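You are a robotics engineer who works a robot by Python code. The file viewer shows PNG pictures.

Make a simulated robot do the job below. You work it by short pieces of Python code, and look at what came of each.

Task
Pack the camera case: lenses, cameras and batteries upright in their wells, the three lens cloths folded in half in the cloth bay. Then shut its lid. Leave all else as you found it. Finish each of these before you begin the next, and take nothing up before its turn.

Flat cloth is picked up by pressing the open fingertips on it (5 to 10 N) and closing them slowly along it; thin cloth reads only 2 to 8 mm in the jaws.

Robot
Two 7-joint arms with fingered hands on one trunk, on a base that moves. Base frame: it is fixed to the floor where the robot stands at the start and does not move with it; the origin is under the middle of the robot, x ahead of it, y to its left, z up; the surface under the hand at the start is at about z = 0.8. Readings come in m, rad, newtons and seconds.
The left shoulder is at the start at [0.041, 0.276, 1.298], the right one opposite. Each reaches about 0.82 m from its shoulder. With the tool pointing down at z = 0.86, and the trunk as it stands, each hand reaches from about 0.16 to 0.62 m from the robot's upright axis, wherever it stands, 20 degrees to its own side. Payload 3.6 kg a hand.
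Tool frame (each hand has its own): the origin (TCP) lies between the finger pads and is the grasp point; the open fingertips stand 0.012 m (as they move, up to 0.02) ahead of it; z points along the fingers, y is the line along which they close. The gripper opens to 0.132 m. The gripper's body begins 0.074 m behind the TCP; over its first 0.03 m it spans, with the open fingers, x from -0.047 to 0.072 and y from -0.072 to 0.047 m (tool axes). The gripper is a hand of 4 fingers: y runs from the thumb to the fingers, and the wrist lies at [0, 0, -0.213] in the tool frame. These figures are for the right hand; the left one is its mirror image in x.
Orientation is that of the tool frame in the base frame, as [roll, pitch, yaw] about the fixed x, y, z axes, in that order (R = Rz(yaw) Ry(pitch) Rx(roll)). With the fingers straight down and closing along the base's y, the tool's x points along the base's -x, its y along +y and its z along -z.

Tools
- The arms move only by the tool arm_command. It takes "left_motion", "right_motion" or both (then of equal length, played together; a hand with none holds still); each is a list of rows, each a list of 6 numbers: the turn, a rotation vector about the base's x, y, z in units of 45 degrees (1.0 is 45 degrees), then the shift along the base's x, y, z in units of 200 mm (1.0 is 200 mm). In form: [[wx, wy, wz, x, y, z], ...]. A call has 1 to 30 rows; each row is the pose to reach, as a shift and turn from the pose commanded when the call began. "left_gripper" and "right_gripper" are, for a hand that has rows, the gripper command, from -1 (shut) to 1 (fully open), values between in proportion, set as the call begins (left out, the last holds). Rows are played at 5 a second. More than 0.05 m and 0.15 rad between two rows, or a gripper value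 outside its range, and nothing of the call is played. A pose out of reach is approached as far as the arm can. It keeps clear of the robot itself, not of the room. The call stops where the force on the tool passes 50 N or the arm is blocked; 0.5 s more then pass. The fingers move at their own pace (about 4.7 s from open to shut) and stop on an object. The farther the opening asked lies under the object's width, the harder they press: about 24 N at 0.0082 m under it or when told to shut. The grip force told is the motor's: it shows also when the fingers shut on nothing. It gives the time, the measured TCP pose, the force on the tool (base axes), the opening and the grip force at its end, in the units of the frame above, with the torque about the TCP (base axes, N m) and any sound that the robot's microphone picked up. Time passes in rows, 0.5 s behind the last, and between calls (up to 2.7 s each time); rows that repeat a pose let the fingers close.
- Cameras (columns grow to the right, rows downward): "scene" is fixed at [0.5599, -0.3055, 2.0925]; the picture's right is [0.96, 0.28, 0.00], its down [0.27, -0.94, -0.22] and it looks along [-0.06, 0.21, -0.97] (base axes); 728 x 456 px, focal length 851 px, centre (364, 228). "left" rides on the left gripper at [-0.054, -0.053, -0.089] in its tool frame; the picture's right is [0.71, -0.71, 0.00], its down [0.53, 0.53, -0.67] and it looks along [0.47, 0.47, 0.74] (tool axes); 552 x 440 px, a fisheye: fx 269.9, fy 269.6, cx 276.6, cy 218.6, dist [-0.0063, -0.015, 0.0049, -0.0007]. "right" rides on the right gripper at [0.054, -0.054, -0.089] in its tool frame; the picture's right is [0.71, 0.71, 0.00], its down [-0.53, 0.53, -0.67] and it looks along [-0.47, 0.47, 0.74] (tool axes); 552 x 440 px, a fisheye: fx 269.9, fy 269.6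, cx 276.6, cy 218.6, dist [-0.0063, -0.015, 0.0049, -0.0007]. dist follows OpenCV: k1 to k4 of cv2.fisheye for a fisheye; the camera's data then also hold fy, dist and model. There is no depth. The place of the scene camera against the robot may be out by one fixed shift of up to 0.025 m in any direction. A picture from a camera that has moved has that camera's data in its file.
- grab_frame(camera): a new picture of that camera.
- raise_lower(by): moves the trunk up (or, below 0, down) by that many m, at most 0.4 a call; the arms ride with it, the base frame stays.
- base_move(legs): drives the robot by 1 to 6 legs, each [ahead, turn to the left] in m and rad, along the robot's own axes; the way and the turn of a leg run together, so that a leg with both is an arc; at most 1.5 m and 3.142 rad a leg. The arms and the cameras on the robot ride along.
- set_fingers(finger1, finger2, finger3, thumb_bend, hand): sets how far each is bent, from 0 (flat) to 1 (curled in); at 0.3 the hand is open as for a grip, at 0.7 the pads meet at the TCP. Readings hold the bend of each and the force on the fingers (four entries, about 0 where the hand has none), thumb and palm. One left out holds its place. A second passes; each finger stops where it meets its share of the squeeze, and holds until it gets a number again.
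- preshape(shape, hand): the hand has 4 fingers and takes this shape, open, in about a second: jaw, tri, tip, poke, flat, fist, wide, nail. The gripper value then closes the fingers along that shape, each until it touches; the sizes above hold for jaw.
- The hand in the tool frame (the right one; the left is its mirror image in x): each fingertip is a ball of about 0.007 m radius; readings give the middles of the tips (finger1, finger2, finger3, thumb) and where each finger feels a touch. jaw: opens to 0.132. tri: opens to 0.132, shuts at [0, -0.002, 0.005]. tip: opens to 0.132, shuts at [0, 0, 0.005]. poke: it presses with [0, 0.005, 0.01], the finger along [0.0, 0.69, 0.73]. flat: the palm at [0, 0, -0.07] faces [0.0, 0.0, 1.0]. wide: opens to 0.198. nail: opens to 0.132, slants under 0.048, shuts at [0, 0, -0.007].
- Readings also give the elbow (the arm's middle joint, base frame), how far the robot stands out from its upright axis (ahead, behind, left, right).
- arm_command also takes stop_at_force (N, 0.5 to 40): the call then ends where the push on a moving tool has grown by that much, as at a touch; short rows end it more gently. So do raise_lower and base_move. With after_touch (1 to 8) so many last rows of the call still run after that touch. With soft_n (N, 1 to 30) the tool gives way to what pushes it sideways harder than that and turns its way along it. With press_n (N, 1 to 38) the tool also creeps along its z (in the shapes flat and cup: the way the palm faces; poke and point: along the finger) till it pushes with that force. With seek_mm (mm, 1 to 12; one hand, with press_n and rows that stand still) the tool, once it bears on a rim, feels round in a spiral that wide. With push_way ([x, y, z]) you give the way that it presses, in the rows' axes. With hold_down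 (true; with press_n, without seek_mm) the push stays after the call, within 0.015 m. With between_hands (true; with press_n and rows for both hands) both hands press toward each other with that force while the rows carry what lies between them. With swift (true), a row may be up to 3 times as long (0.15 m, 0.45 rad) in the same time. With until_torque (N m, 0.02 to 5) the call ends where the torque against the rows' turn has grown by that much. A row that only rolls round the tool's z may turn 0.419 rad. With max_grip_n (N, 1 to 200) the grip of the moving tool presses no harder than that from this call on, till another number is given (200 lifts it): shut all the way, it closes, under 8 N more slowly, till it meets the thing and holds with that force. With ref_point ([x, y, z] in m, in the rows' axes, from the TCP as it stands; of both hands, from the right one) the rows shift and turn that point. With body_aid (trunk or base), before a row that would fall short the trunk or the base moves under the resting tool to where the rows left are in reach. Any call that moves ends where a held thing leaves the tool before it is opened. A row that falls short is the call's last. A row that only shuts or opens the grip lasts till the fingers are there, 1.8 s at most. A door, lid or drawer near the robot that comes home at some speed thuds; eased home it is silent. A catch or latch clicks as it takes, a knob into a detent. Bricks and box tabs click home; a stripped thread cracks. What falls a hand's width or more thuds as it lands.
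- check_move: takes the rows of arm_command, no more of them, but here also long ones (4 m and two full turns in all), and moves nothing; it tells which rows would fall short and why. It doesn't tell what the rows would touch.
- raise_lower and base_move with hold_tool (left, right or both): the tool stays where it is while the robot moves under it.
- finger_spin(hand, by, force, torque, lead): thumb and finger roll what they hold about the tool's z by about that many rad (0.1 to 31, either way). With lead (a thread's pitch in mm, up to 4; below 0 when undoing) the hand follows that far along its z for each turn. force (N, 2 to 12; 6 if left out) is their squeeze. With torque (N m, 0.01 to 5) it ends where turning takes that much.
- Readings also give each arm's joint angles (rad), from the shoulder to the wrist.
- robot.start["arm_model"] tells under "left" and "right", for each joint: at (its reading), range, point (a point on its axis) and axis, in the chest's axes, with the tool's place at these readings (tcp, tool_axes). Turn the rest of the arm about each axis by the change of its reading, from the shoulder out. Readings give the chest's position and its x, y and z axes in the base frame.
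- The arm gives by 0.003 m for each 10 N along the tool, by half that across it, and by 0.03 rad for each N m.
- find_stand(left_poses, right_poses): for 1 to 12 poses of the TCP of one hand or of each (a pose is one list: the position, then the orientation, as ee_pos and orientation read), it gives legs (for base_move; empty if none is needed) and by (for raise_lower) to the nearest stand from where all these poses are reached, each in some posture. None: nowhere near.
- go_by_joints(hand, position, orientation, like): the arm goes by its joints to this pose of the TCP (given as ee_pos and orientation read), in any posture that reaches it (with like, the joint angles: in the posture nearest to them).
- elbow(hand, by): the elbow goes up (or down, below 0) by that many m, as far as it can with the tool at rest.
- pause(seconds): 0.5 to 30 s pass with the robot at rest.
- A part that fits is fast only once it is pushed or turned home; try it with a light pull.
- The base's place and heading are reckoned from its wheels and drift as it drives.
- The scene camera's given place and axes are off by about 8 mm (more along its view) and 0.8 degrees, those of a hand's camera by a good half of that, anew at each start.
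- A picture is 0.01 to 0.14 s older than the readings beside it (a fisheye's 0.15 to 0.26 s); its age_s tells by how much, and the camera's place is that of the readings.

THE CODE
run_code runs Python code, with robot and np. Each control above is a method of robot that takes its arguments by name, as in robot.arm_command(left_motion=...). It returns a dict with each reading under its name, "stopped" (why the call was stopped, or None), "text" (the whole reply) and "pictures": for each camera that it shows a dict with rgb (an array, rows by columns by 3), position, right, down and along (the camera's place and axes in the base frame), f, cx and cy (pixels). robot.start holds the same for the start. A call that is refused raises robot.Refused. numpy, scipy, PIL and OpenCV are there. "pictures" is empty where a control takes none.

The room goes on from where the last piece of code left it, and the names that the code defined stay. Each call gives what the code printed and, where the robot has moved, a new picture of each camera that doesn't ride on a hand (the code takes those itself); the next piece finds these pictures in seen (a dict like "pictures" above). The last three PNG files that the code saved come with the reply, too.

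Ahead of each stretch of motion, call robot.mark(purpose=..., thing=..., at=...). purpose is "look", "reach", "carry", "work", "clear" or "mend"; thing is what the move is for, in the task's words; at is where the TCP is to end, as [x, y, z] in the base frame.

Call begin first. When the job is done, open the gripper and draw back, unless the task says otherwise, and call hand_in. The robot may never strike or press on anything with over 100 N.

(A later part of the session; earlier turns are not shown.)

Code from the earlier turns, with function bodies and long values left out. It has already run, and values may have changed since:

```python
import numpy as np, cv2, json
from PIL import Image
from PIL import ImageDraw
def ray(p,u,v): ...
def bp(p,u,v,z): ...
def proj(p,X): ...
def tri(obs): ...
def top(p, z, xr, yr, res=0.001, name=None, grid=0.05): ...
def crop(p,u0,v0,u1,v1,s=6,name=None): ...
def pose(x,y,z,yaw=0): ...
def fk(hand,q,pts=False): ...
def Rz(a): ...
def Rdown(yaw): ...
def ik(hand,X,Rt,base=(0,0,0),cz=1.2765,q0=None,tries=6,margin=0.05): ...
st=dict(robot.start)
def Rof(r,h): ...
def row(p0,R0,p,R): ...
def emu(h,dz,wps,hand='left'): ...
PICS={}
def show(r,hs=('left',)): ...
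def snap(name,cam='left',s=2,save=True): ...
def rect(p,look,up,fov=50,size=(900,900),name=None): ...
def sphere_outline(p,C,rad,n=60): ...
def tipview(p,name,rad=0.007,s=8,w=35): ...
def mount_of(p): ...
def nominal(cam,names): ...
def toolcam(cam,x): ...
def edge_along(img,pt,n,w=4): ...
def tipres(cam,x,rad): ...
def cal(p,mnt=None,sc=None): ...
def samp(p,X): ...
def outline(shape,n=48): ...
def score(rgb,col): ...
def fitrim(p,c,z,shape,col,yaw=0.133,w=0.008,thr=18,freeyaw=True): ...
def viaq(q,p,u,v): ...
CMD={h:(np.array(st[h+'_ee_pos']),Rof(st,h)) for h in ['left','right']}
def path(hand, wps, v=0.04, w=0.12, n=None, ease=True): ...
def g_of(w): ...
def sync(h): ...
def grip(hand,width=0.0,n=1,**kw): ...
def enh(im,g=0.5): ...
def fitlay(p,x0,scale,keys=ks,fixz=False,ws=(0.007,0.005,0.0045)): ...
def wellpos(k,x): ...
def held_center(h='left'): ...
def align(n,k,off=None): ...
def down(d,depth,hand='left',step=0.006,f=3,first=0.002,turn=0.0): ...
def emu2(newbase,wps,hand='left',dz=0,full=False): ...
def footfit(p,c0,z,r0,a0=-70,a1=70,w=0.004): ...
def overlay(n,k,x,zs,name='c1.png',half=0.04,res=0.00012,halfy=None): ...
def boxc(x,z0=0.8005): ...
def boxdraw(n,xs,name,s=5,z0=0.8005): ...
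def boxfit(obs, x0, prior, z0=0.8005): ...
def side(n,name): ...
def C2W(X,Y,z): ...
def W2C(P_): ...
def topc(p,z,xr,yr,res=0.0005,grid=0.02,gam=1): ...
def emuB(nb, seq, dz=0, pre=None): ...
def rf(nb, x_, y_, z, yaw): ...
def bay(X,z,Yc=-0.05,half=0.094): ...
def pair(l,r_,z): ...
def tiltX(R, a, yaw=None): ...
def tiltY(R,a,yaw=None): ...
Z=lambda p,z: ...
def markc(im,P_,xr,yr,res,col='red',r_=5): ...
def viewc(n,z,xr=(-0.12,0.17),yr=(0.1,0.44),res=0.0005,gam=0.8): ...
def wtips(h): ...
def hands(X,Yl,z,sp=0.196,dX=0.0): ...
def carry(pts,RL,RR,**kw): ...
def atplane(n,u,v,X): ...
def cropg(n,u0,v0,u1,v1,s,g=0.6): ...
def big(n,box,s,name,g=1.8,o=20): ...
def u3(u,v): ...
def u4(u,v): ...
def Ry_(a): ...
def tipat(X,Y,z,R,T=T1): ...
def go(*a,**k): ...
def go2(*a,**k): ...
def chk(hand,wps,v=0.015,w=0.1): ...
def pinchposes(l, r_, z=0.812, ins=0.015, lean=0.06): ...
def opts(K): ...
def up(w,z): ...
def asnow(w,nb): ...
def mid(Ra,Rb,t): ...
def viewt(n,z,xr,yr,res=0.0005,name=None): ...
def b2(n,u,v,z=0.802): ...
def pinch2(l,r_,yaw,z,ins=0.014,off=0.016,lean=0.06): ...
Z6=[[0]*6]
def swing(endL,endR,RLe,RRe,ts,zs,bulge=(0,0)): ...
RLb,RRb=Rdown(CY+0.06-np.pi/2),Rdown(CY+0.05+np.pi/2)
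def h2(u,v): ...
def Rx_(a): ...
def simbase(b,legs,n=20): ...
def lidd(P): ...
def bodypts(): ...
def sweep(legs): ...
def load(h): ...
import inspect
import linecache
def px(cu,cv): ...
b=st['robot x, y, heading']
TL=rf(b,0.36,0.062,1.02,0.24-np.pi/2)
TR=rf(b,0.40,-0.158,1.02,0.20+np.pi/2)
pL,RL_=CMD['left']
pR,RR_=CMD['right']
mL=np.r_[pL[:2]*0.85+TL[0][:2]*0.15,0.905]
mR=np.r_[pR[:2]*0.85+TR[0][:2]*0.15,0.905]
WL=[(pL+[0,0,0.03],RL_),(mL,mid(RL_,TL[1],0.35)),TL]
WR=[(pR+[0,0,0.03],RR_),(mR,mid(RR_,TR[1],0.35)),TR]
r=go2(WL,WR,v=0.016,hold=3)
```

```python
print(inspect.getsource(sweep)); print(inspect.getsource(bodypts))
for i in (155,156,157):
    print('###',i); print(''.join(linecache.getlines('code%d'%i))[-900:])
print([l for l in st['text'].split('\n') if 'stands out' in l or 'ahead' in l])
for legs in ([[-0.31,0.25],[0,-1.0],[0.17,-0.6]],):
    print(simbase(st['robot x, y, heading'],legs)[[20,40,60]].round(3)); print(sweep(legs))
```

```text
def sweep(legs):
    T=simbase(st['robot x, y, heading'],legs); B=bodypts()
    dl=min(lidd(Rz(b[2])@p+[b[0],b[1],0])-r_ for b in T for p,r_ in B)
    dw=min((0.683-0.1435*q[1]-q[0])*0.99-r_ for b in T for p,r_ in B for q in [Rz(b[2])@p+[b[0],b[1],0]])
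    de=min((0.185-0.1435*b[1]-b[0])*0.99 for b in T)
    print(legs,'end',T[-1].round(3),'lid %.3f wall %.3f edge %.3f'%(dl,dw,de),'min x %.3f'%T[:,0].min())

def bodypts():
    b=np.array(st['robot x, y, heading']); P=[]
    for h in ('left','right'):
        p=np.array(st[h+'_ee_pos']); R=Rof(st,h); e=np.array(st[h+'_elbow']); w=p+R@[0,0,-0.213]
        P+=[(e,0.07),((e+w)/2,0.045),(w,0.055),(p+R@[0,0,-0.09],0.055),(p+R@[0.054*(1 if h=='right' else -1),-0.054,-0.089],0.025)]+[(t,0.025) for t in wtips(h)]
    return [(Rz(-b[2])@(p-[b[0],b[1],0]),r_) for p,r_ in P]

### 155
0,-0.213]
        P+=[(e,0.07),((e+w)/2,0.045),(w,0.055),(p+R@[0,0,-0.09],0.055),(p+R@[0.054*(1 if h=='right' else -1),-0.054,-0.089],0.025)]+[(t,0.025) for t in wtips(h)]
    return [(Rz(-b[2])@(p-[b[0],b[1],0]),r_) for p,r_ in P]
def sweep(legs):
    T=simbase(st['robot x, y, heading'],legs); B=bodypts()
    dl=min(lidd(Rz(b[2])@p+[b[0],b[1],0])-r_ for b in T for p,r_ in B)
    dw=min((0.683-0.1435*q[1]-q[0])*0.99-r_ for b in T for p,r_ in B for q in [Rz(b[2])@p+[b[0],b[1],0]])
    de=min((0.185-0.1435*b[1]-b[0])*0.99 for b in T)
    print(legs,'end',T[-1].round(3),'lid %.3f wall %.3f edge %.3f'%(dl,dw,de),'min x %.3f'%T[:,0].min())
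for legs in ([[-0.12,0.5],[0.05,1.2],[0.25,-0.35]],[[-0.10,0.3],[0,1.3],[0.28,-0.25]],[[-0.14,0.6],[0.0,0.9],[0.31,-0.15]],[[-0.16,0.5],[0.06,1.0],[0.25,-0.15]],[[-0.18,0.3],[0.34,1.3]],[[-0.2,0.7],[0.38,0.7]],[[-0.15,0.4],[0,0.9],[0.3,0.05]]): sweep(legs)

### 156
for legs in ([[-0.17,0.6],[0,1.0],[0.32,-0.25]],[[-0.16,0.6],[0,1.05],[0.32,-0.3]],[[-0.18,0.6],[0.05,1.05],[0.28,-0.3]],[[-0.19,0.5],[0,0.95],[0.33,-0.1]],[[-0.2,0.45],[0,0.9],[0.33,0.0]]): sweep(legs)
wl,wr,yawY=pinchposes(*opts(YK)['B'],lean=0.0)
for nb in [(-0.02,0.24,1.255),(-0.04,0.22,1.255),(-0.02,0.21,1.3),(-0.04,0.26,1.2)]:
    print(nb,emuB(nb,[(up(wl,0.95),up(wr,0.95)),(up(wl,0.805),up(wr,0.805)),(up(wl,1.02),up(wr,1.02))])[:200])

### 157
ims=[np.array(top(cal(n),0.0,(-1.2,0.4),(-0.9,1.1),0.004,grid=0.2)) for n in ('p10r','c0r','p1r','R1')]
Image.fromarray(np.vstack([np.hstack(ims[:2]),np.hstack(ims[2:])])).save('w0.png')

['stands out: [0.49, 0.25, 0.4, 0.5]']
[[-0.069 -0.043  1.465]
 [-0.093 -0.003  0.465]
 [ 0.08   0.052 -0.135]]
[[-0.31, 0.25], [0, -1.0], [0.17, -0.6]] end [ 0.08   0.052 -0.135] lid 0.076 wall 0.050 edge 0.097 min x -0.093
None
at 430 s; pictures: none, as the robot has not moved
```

```python
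from scipy.optimize import least_squares
b0=st['robot x, y, heading']
tg=np.array([0.040,0.0,-0.10])
for a1,a3 in [(0.25,-0.6),(0.2,-0.5),(0.15,-0.4),(0.2,-0.35),(0.1,-0.3)]:
    f=lambda x: simbase(b0,[[x[0],a1],[0,tg[2]-b0[2]-a1-a3],[x[1],a3]])[-1][:2]-tg[:2]
    x=least_squares(f,[-0.3,0.15]).x
    legs=[[round(x[0],3),a1],[0,round(tg[2]-b0[2]-a1-a3,3)],[round(x[1],3),a3]]; sweep(legs)
    print('   ',simbase(b0,legs)[[20,40]].round(3).tolist())
# two legs
for a1 in (0.0,-0.1,-0.2,0.1,0.2):
    f=lambda x: simbase(b0,[[x[0],a1],[x[1],tg[2]-b0[2]-a1]])[-1][:2]-tg[:2]
    x=least_squares(f,[-0.3,0.15]).x
    legs=[[round(x[0],3),a1],[round(x[1],3),round(tg[2]-b0[2]-a1,3)]]; sweep(legs); print('   ',simbase(b0,legs)[[20,30]].round(3).tolist())
print(simbase((0.049,0.0016,-0.095),[[-0.17,0.6],[0,1.0],[0.31,-0.25]])[[20,40,60]].round(3))
```

```text
[[np.float64(-0.362), 0.25], [0, np.float64(-0.965)], [np.float64(0.143), -0.6]] end [ 0.04  0.   -0.1 ] lid 0.099 wall 0.050 edge 0.144 min x -0.105
    [[-0.081, -0.094, 1.465], [-0.105, -0.056, 0.5]]
[[np.float64(-0.357), 0.2], [0, np.float64(-1.015)], [np.float64(0.149), -0.5]] end [ 0.04 -0.   -0.1 ] lid 0.107 wall 0.050 edge 0.144 min x -0.112
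    [[-0.091, -0.087, 1.415], [-0.112, -0.045, 0.4]]
[[np.float64(-0.35), 0.15], [0, np.float64(-1.065)], [np.float64(0.155), -0.4]] end [ 0.04  0.   -0.1 ] lid 0.111 wall 0.050 edge 0.143 min x -0.119
    [[-0.1, -0.078, 1.365], [-0.119, -0.033, 0.3]]
[[np.float64(-0.345), 0.2], [0, np.float64(-1.165)], [np.float64(0.144), -0.35]] end [ 0.04 -0.   -0.1 ] lid 0.103 wall 0.050 edge 0.144 min x -0.109
    [[-0.088, -0.076, 1.415], [-0.109, -0.027, 0.25]]
[[np.float64(-0.344), 0.1], [0, np.float64(-1.115)], [np.float64(0.161), -0.3]] end [ 0.04 -0.   -0.1 ] lid 0.111 wall 0.050 edge 0.143 min x -0.126
    [[-0.109, -0.07, 1.315], [-0.125, -0.022, 0.2]]
[[np.float64(-0.489), 0.0], [np.float64(0.289), np.float64(-1.315)]] end [ 0.04   0.001 -0.1  ] lid 0.106 wall 0.050 edge 0.143 min x -0.180
    [[-0.18, -0.2, 1.215], [-0.104, -0.062, 0.558]]
[[np.float64(-0.499), -0.1], [np.float64(0.309), np.float64(-1.215)]] end [ 0.04 -0.   -0.1 ] lid 0.111 wall 0.050 edge 0.144 min x -0.210
    [[-0.21, -0.197, 1.115], [-0.116, -0.059, 0.508]]
[[np.float64(-0.507), -0.2], [np.float64(0.329), np.float64(-1.115)]] end [ 0.04  0.   -0.1 ] lid 0.111 wall 0.050 edge 0.143 min x -0.238
    [[-0.238, -0.189, 1.015], [-0.126, -0.054, 0.458]]
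[[np.float64(-0.482), 0.1], [np.float64(0.267), np.float64(-1.415)]] end [ 0.04  0.   -0.1 ] lid 0.101 wall 0.050 edge 0.143 min x -0.150
    [[-0.15, -0.202, 1.315], [-0.092, -0.066, 0.607]]
[[np.float64(-0.474), 0.2], [np.float64(0.244), np.float64(-1.515)]] end [ 0.04 -0.   -0.1 ] lid 0.094 wall 0.050 edge 0.144 min x -0.121
    [[-0.12, -0.2, 1.415], [-0.08, -0.068, 0.658]]
[[-0.104 -0.057  0.505]
 [-0.064 -0.072  1.505]
 [-0.015  0.238  1.255]]
at 430 s; pictures: none, as the robot has not moved
```

```python
robot.set_fingers(hand='left',finger3=0.54)
robot.set_fingers(hand='right',finger1=0.54)
r=robot.base_move(legs=[[-0.357,0.2],[0,-1.015],[0.149,-0.5]]); show(r,('left','right'))
r=robot.pause(seconds=0.5); show(r,('left','right')); sync('left'); sync('right')
print(W2C(CMD['left'][0]).round(3),W2C(CMD['right'][0]).round(3))
snap('kj_r','right'); snap('kj_l','left'); snap('kj_s','scene')
```

```text
stopped: None t 439.7 base [0.0498, -0.0035, -0.066] chest [0.0488, -0.0043, 1.2253]
left p [0.4088, 0.03, 1.0176] o [-3.14, 0.002, 1.744] F [-0.7, 0.2, -0.4] T [-0.08, -0.09, 0.0] w 0.0799 gf 0.0 ff [0.0, 0.1, 0.0, 0.1, 0.0, 0.0]
   q [1.56, 0.628, -1.379, 1.953, -1.536, 1.449, -1.271] elbow [0.415, 0.318, 1.2662]
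right p [0.4312, -0.1944, 1.0155] o [3.133, -0.002, -1.437] F [-0.3, 1.3, 0.2] T [-0.1, -0.01, 0.0] w 0.0191 gf 0.0 ff [0.0, 0.0, 0.1, 0.0, 0.0, 0.0]
   q [1.22, 0.843, -1.052, 1.993, -1.66, 1.698, 1.154] elbow [0.3229, -0.4599, 1.198]
stopped: None t 440.3 base [0.0425, -0.0043, -0.07] chest [0.0489, -0.0029, 1.2252]
left p [0.4088, 0.0335, 1.0172] o [-3.135, 0.002, 1.747] F [-0.2, 0.1, -0.4] T [-0.06, -0.03, 0.01] w 0.0799 gf 0.0 ff [0.1, 0.0, 0.0, 0.1, 0.0, 0.1]
   q [1.557, 0.639, -1.379, 1.96, -1.534, 1.447, -1.269] elbow [0.4128, 0.3209, 1.2658]
right p [0.4317, -0.1902, 1.0156] o [3.131, -0.004, -1.43] F [0.2, 1.5, 0.3] T [-0.15, 0.04, 0.02] w 0.0191 gf 0.1 ff [0.0, 0.0, 0.1, 0.1, 0.0, 0.0]
   q [1.225, 0.831, -1.054, 1.984, -1.662, 1.698, 1.15] elbow [0.323, -0.4571, 1.199]
[0.097 0.192 1.017] [ 0.087 -0.033  1.016]
at 442 s; pictures: scene, kj_r.png, kj_l.png, kj_s.png
```

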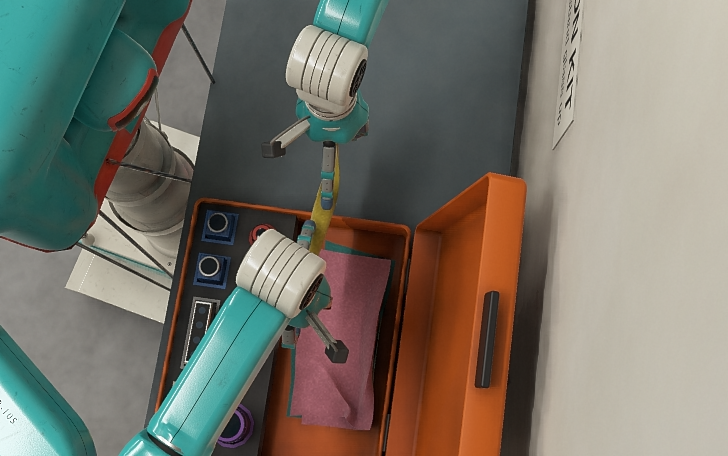

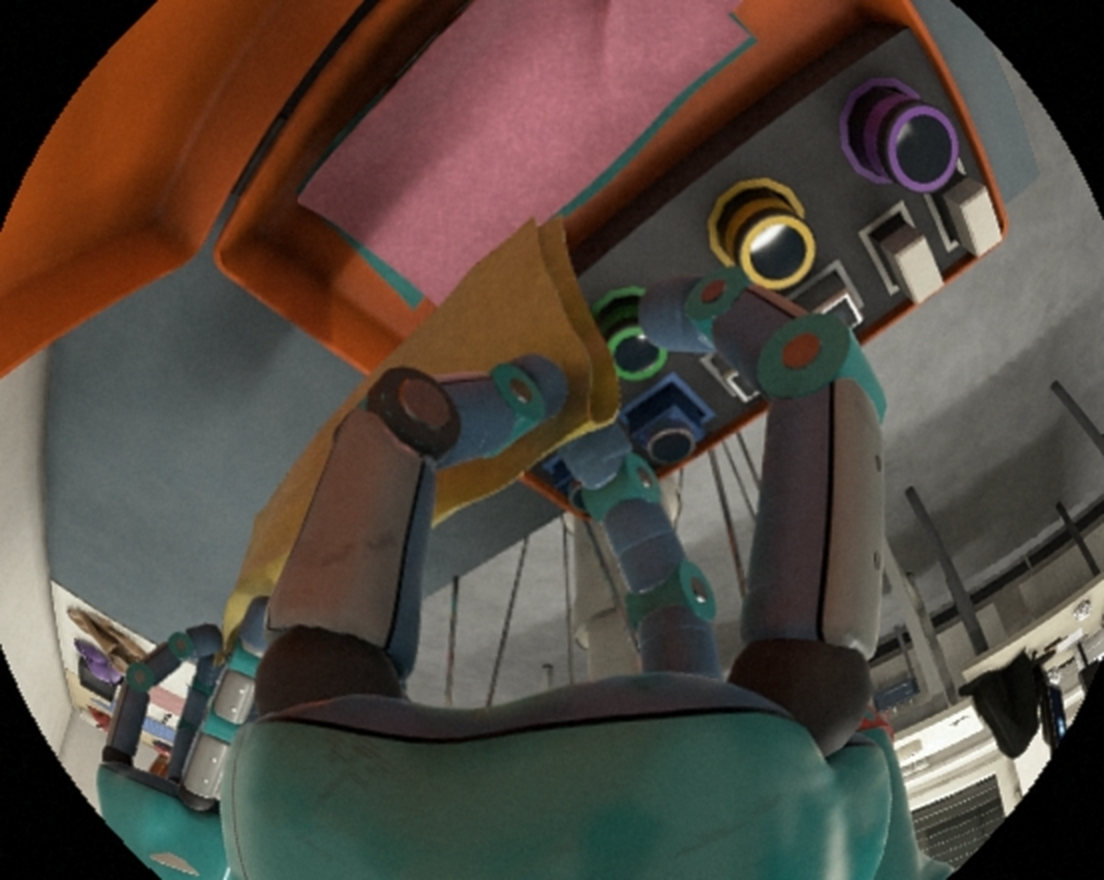

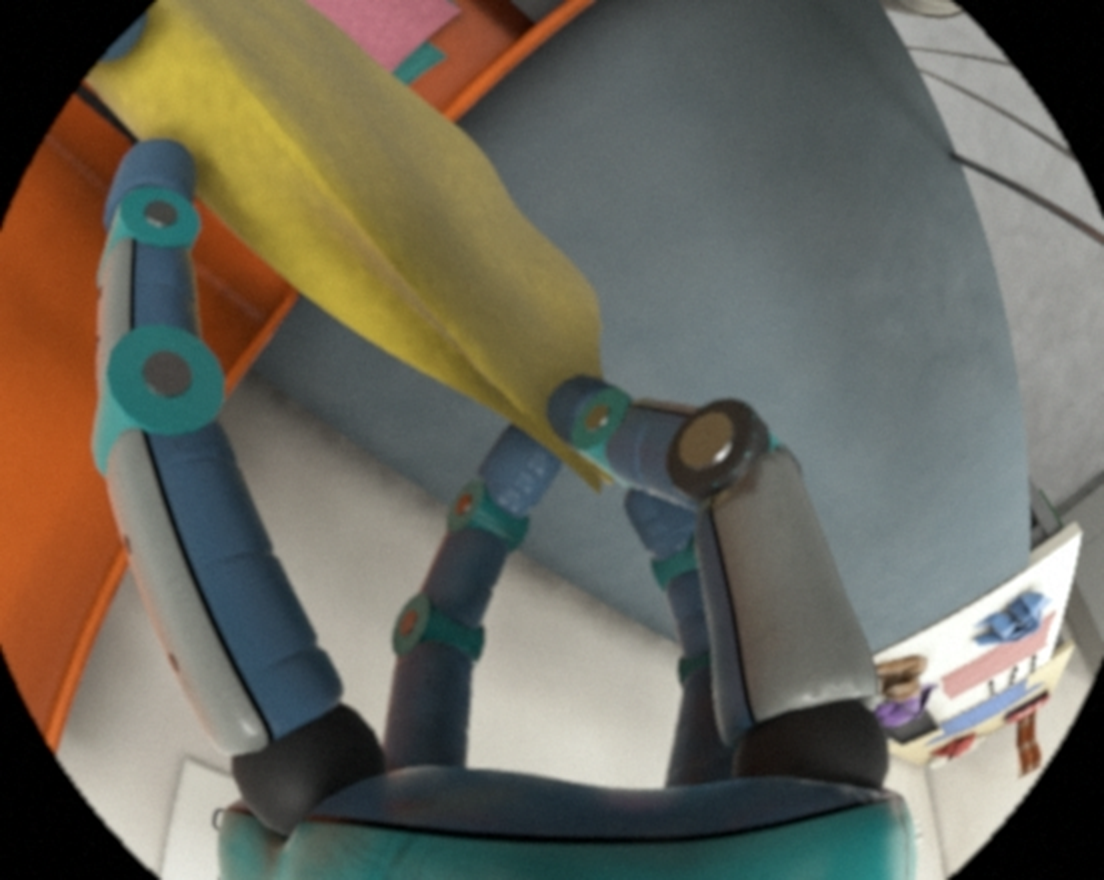

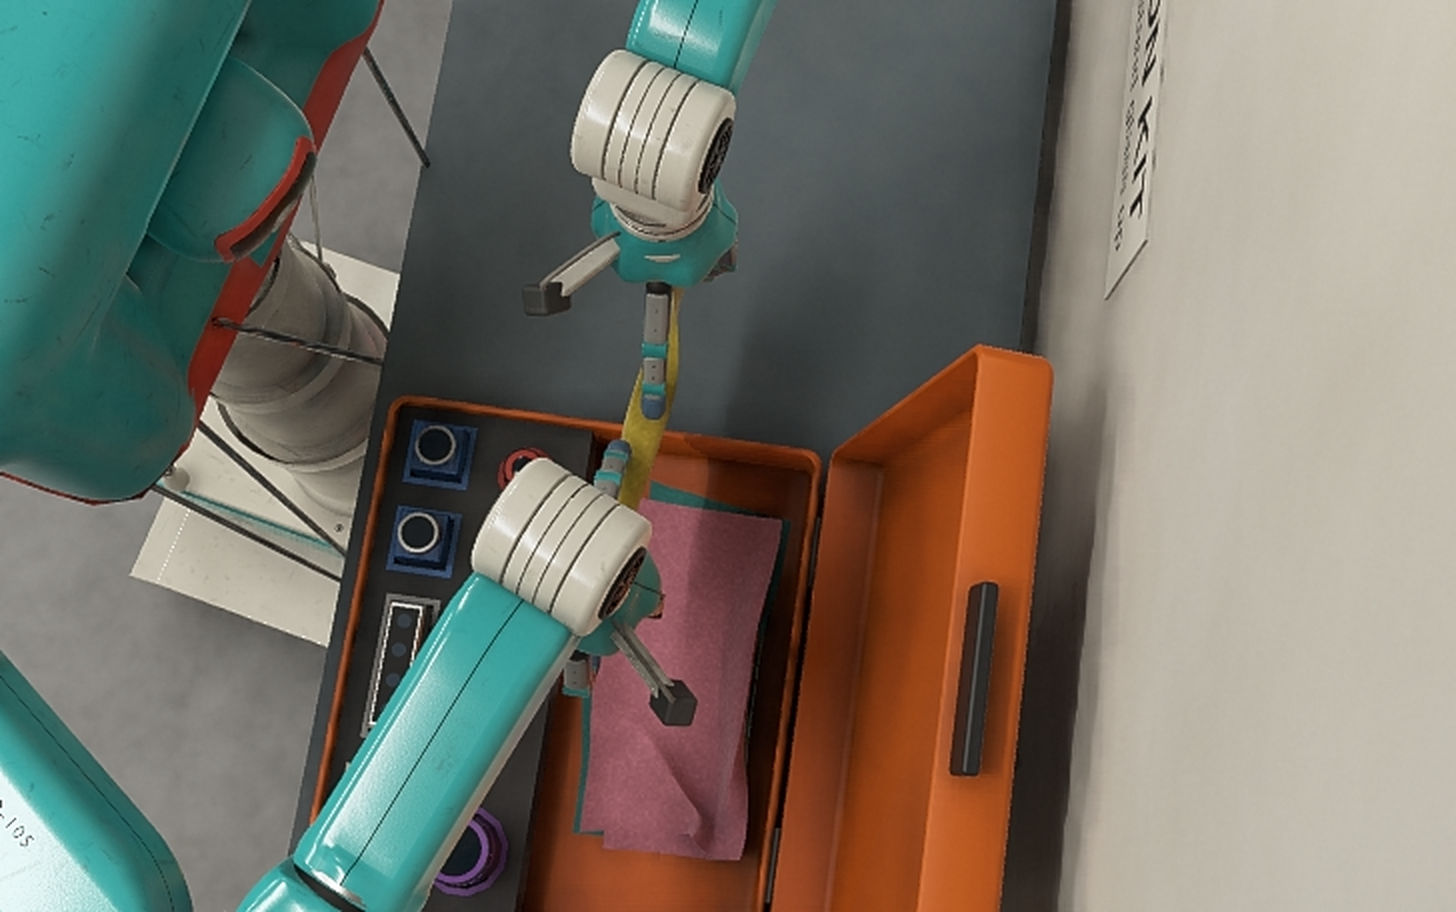

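```python
xr2,yr2=(-0.12,0.23),(-0.26,0.15)
A=viewc('kj_r',0.845,xr2,yr2,0.0006); B=viewc('p26s',0.845,xr2,yr2,0.0006); C=viewc('p26r',0.845,xr2,yr2,0.0006)
Image.fromarray(np.hstack([A,B])).save('w0.png')
Image.fromarray(np.hstack([A,C])).save('w1.png')
im=Image.fromarray(PICS['kj_s']['rgb']).crop((250,120,400,380)).resize((600,1040),Image.BICUBIC); d=ImageDraw.Draw(im)
ps=cal('kj_s')
for h in ('left','right'):
    R=Rof(st,h); p=np.array(st[h+'_ee_pos'])
    for P in list(wtips(h))+[p+R@[0.054*(1 if h=='right' else -1),-0.054,-0.089]]:
        u,v=proj(ps,P)[:2]; u,v=(u+.5-250)*4,(v+.5-120)*4; d.ellipse([u-10,v-10,u+10,v+10],outline='yellow')
im.save('w2.png')
```

```text
at 442 s; pictures: w0.png, w1.png, w2.png
```

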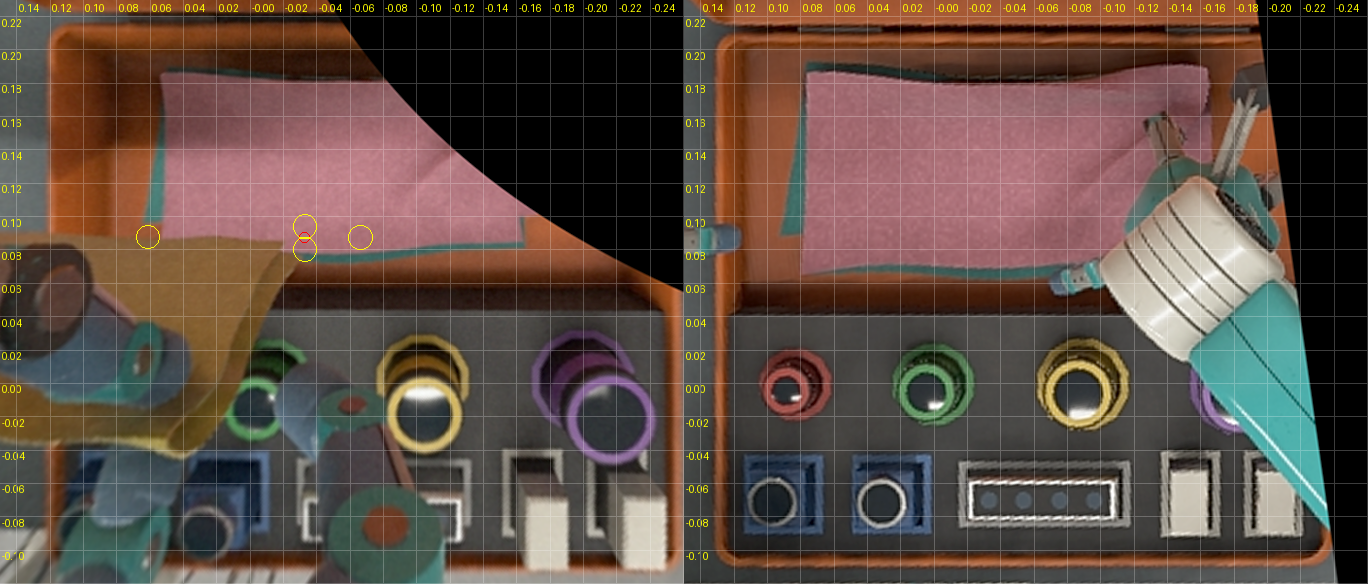

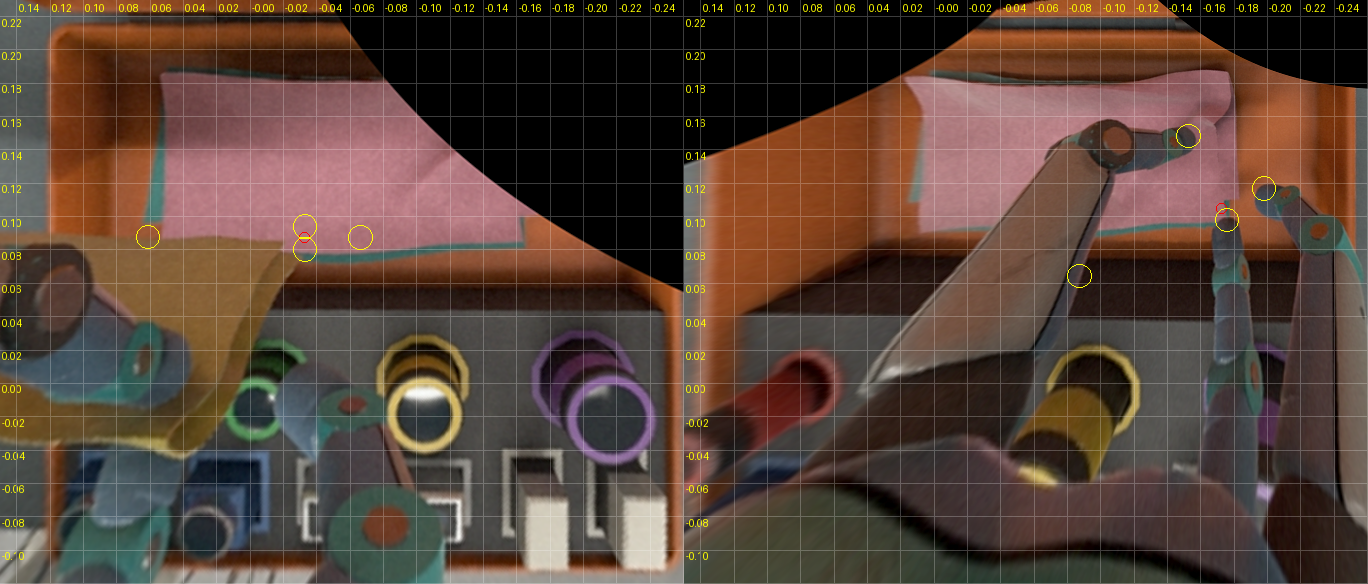

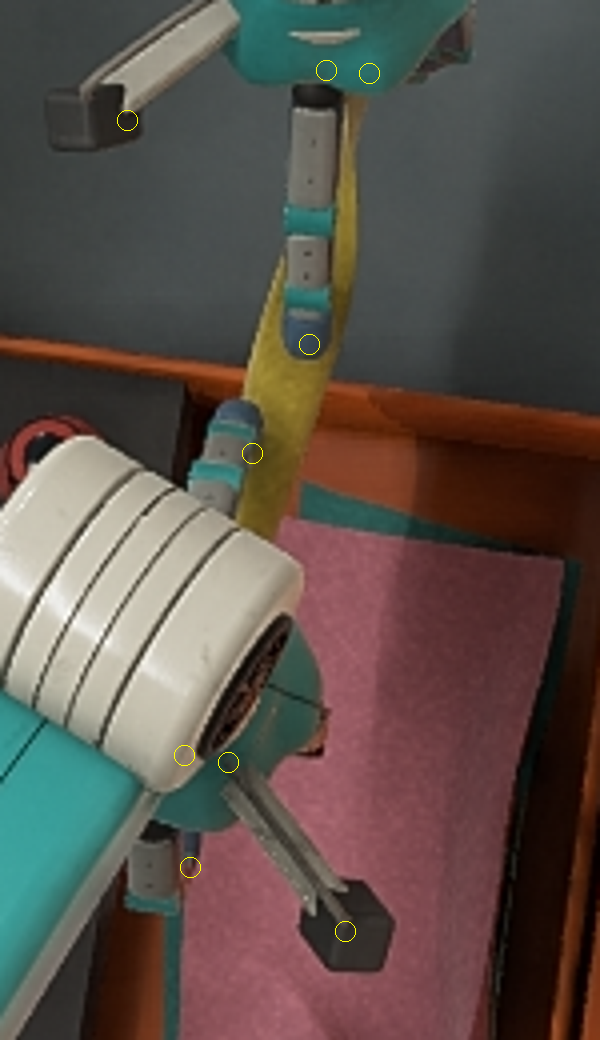

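```python
SP=0.226
eL,eR=hands(0.060,0.062,0.95,SP)
WL,WR=swing(eL,eR,RLb,RRb,[0.25,0.5,0.75,1],[1.017,1.012,0.997,0.95])
full=[hands(*p,SP) for p in [(0.061,0.062,0.924),(0.118,0.062,0.878),(0.152,0.062,0.852)]]
ok=go2(WL+[(f[0],RLb) for f in full],WR+[(f[1],RRb) for f in full],v=0.04,check='only')
r=go2(WL,WR,v=0.02,w=0.08,hold=4)
snap('kk_r','right'); snap('kk_l','left'); snap('kk_s','scene')
```

```text
ok 10
stopped: None t 447.9 base [0.044, -0.0074, -0.066] chest [0.0479, -0.0045, 1.2253]
left p [0.3905, -0.1036, 0.9504] o [3.138, -0.003, 1.766] F [-0.3, 0.1, -0.4] T [-0.05, -0.05, 0.01] w 0.0799 gf 0.1 ff [0.0, 0.0, 0.0, 0.1, 0.1, 0.0]
   q [1.562, 0.159, -1.466, 1.52, -1.625, 1.382, -1.215] elbow [0.405, 0.179, 1.221]
right p [0.4218, -0.328, 0.9503] o [-3.138, 0.003, -1.386] F [-0.3, 0.7, 0.0] T [-0.09, -0.02, 0.01] w 0.0191 gf 0.0 ff [0.0, 0.0, 0.0, 0.1, 0.0, 0.0]
   q [0.946, 1.182, -1.03, 2.037, -1.754, 1.501, 0.773] elbow [0.232, -0.5469, 1.1889]
left tips [[-0.0939, 0.0003, -0.0074], [0.0003, 0.0083, 0.0042], [0.0327, 0.0, 0.0051], [-0.0006, -0.0062, 0.0044]] [0.08, 0.7, 0.54, 0.69]
right tips [[0.0334, -0.0002, 0.006], [0.0001, 0.007, 0.0042], [-0.0941, 0.0, -0.0077], [0.0, -0.0068, 0.0051]] [0.54, 0.7, 0.08, 0.69]
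at 448 s; pictures: scene, kk_r.png, kk_l.png, kk_s.png
```

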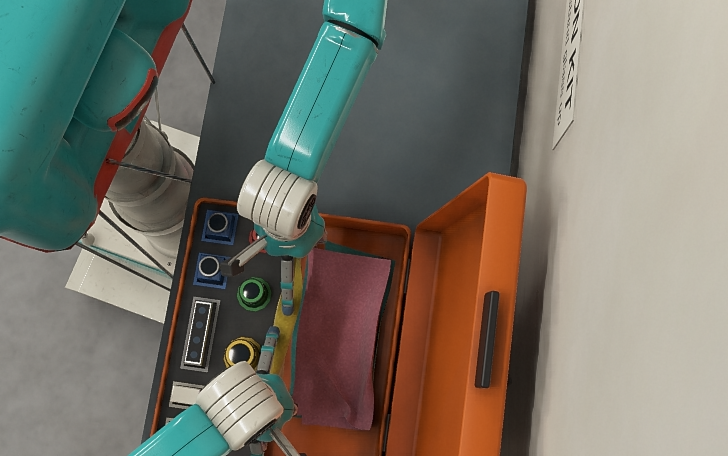

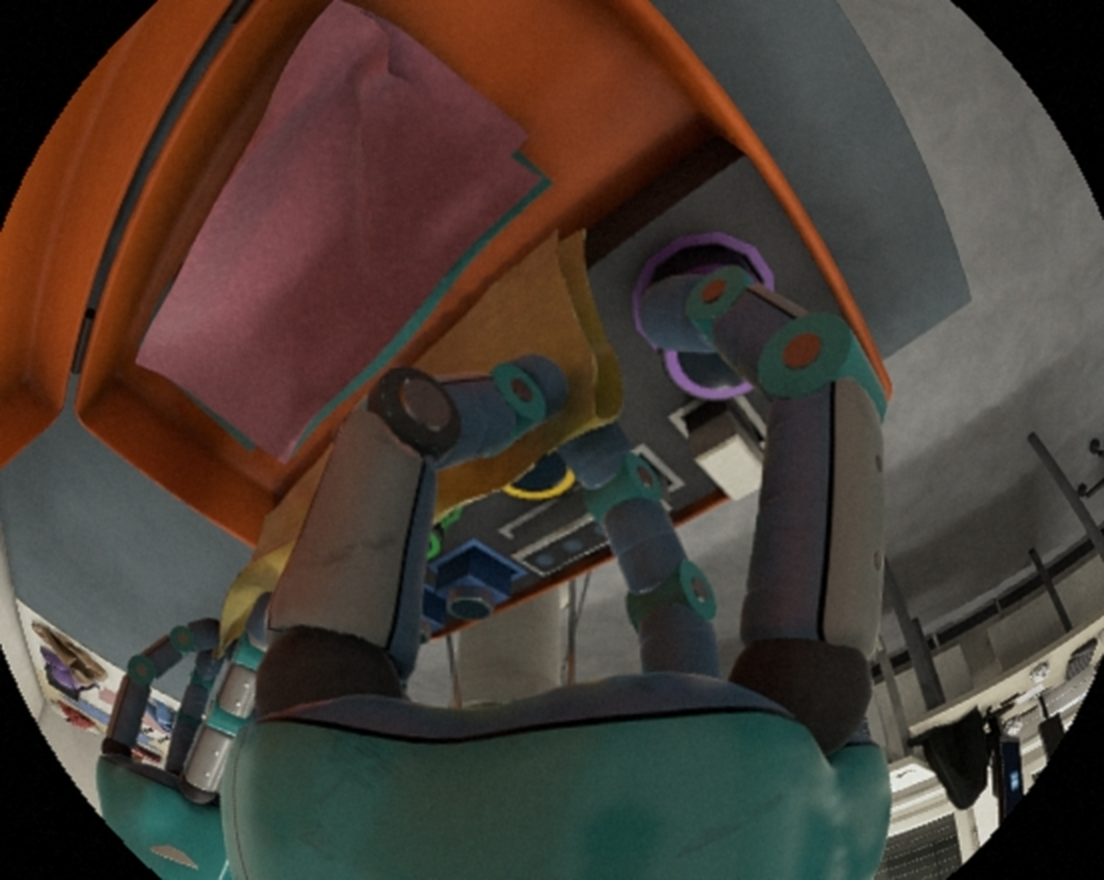

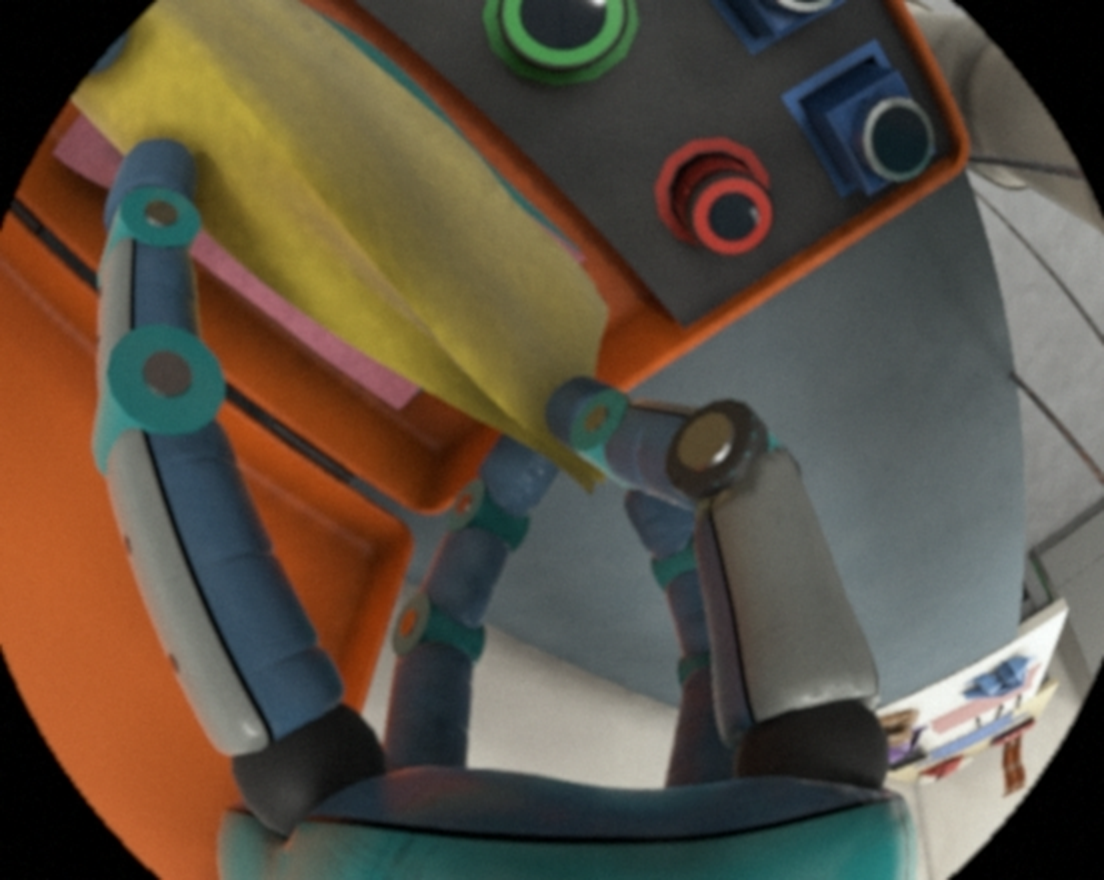

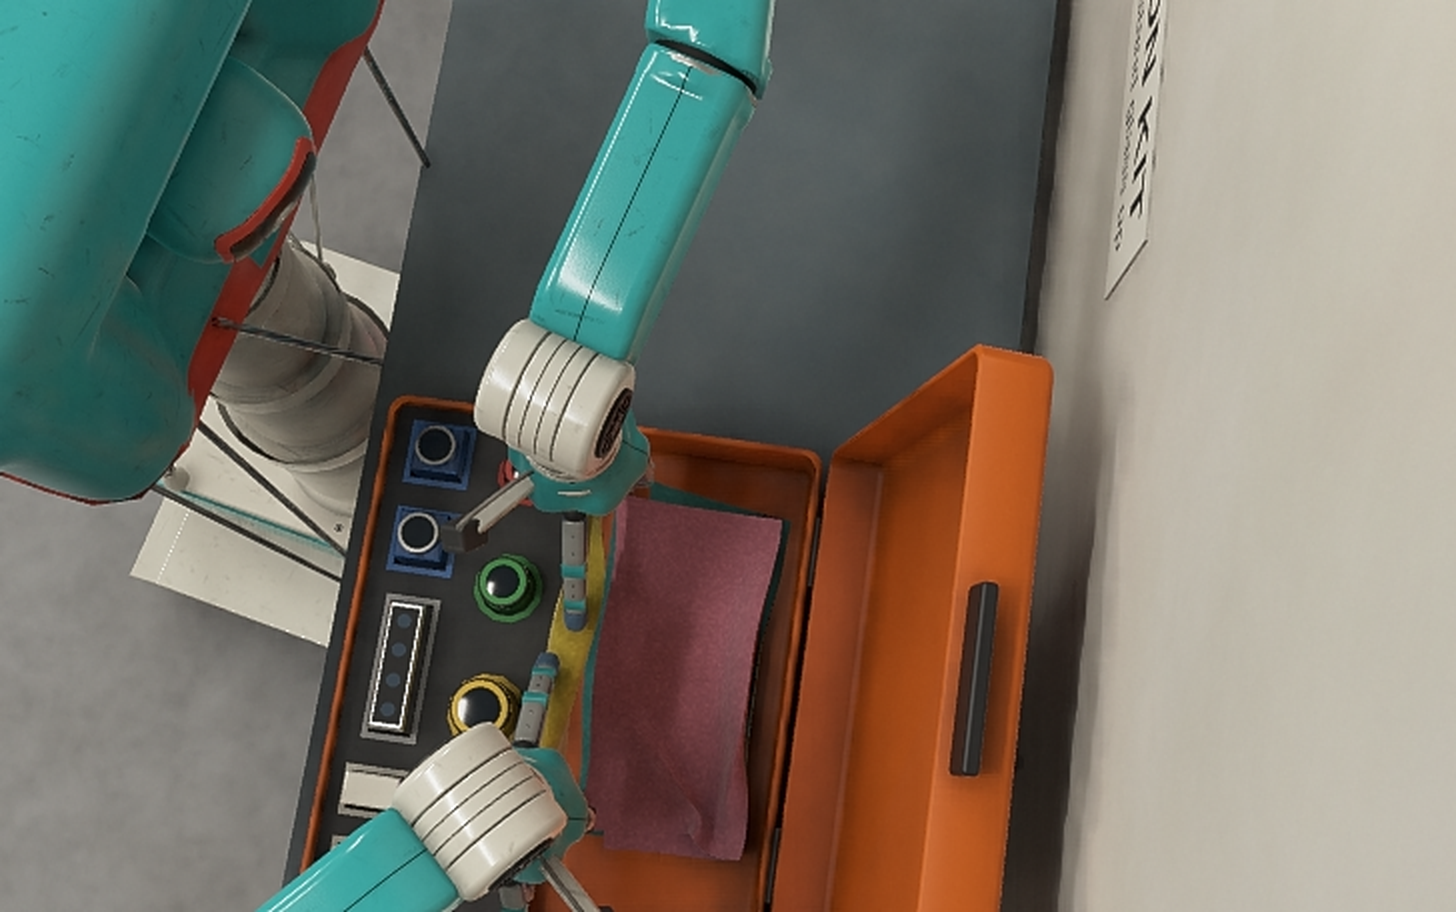

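```python
for n,(u,v) in [('kk_r',(557,232)),('kk_r',(585,230)),('kk_l',(608,310))]:
    print(n,[(z,W2C(np.r_[b2(n,u,v,z),z])[:2].round(3).tolist()) for z in (0.83,0.84,0.85,0.86)])
for n in ('p11r','p12r','p13r','p14r','p15r','p16r','p17r','p18r'):
    if n in PICS: print(n,W2C(PICS[n]['tp']).round(3))
ims=[Image.fromarray(PICS[n]['rgb']) for n in ('p13r','p14r','p15r','p16r','p17r','p18r') if n in PICS]
W_=Image.new('RGB',(1500,800))
for i,im in enumerate(ims): W_.paste(im.resize((500,400)),((i%3)*500,(i//3)*400))
W_.save('w0.png')
```

```text
kk_r [(0.83, [0.057, -0.169]), (0.84, [0.06, -0.171]), (0.85, [0.063, -0.174]), (0.86, [0.066, -0.176])]
kk_r [(0.83, [0.05, -0.178]), (0.84, [0.053, -0.18]), (0.85, [0.056, -0.182]), (0.86, [0.06, -0.184])]
kk_l [(0.83, [0.065, 0.097]), (0.84, [0.062, 0.092]), (0.85, [0.059, 0.087]), (0.86, [0.056, 0.083])]
p11r [0.121 0.186 1.018]
p12r [0.121 0.186 1.018]
p13r [ 0.06  -0.163  0.95 ]
p14r [ 0.06  -0.163  0.95 ]
p15r [ 0.118 -0.163  0.875]
p16r [ 0.156 -0.163  0.845]
p17r [ 0.156 -0.163  0.845]
p18r [ 0.15  -0.164  0.895]
at 448 s; pictures: w0.png
```

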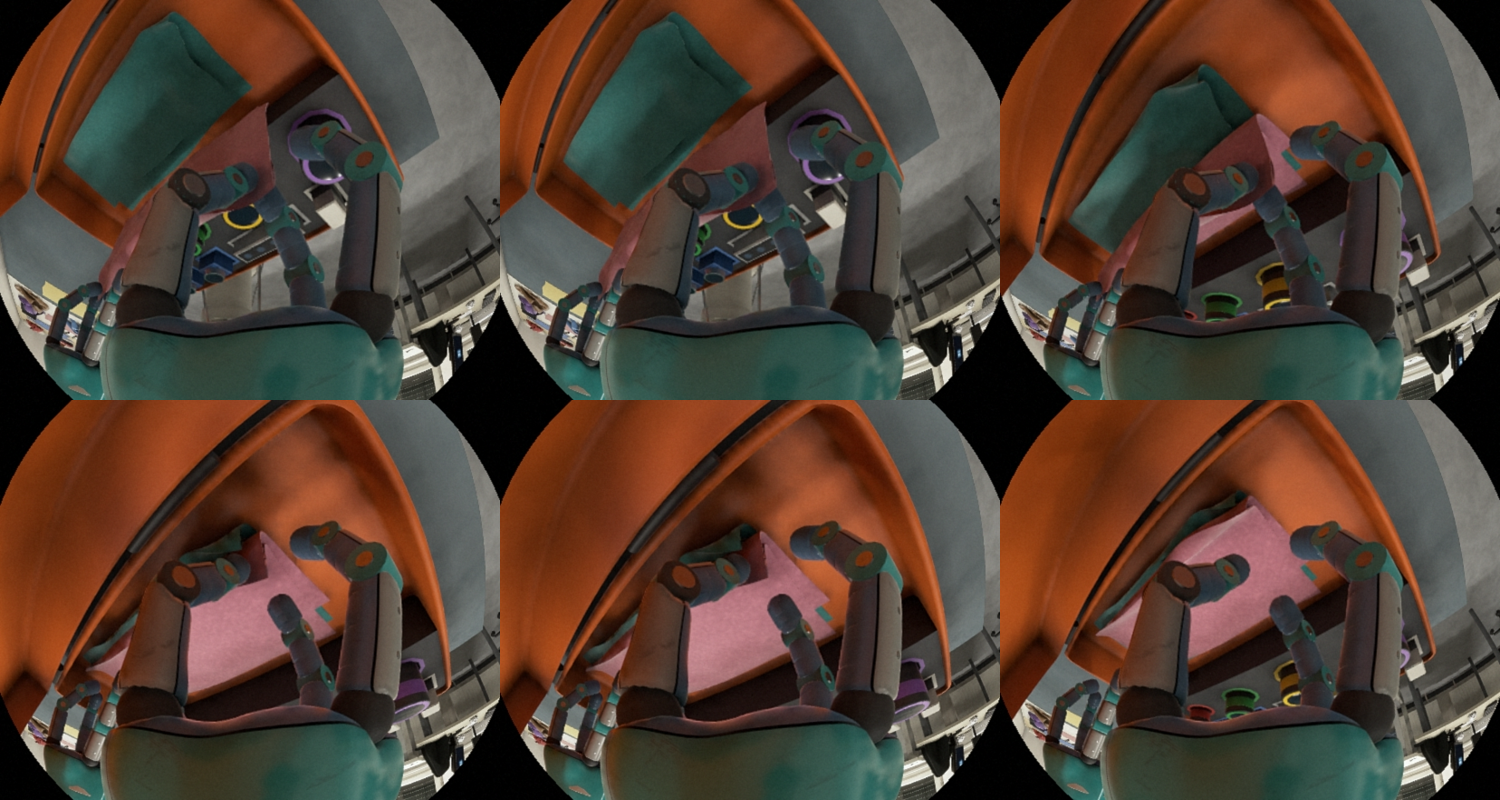

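```python
r=carry([(0.061,0.062,0.923,SP),(0.080,0.062,0.903,SP),(0.115,0.062,0.877,SP),(0.144,0.062,0.856,SP)],RLb,RRb,v=0.009,hold=3)
snap('kl_r','right'); snap('kl_l','left')
Image.fromarray(np.hstack([viewc('kl_l',0.812,(0.02,0.22),(-0.05,0.13),0.0003),viewc('kl_r',0.812,(0.02,0.22),(-0.24,-0.06),0.0003)])).save('w0.png')
```

```text
stopped: None t 452.4 base [0.044, -0.0074, -0.066] chest [0.048, -0.0045, 1.2253]
left p [0.4733, -0.0921, 0.8566] o [3.14, -0.002, 1.766] F [-0.4, 0.2, -0.2] T [-0.07, -0.03, 0.01] w 0.0799 gf 0.0 ff [0.1, 0.0, 0.0, 0.0, 0.0, 0.1]
   q [1.41, 0.072, -1.56, 1.096, -1.669, 1.25, -1.562] elbow [0.3921, 0.1701, 1.1649]
right p [0.5051, -0.3161, 0.8563] o [-3.138, 0.003, -1.386] F [-0.4, 0.6, 0.1] T [-0.08, -0.03, 0.01] w 0.0191 gf 0.0 ff [0.1, 0.0, 0.0, 0.0, 0.0, 0.0]
   q [0.946, 0.887, -1.127, 1.55, -1.887, 1.382, 0.569] elbow [0.2799, -0.4901, 1.1332]
left tips [[-0.0939, 0.0003, -0.0074], [0.0003, 0.0083, 0.0042], [0.0327, 0.0, 0.0051], [-0.0006, -0.0062, 0.0044]] [0.08, 0.7, 0.54, 0.69]
right tips [[0.0334, -0.0002, 0.006], [0.0001, 0.007, 0.0042], [-0.0941, 0.0, -0.0077], [0.0, -0.0068, 0.0051]] [0.54, 0.7, 0.08, 0.69]
at 452 s; pictures: scene, kl_r.png, kl_l.png, w0.png
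```

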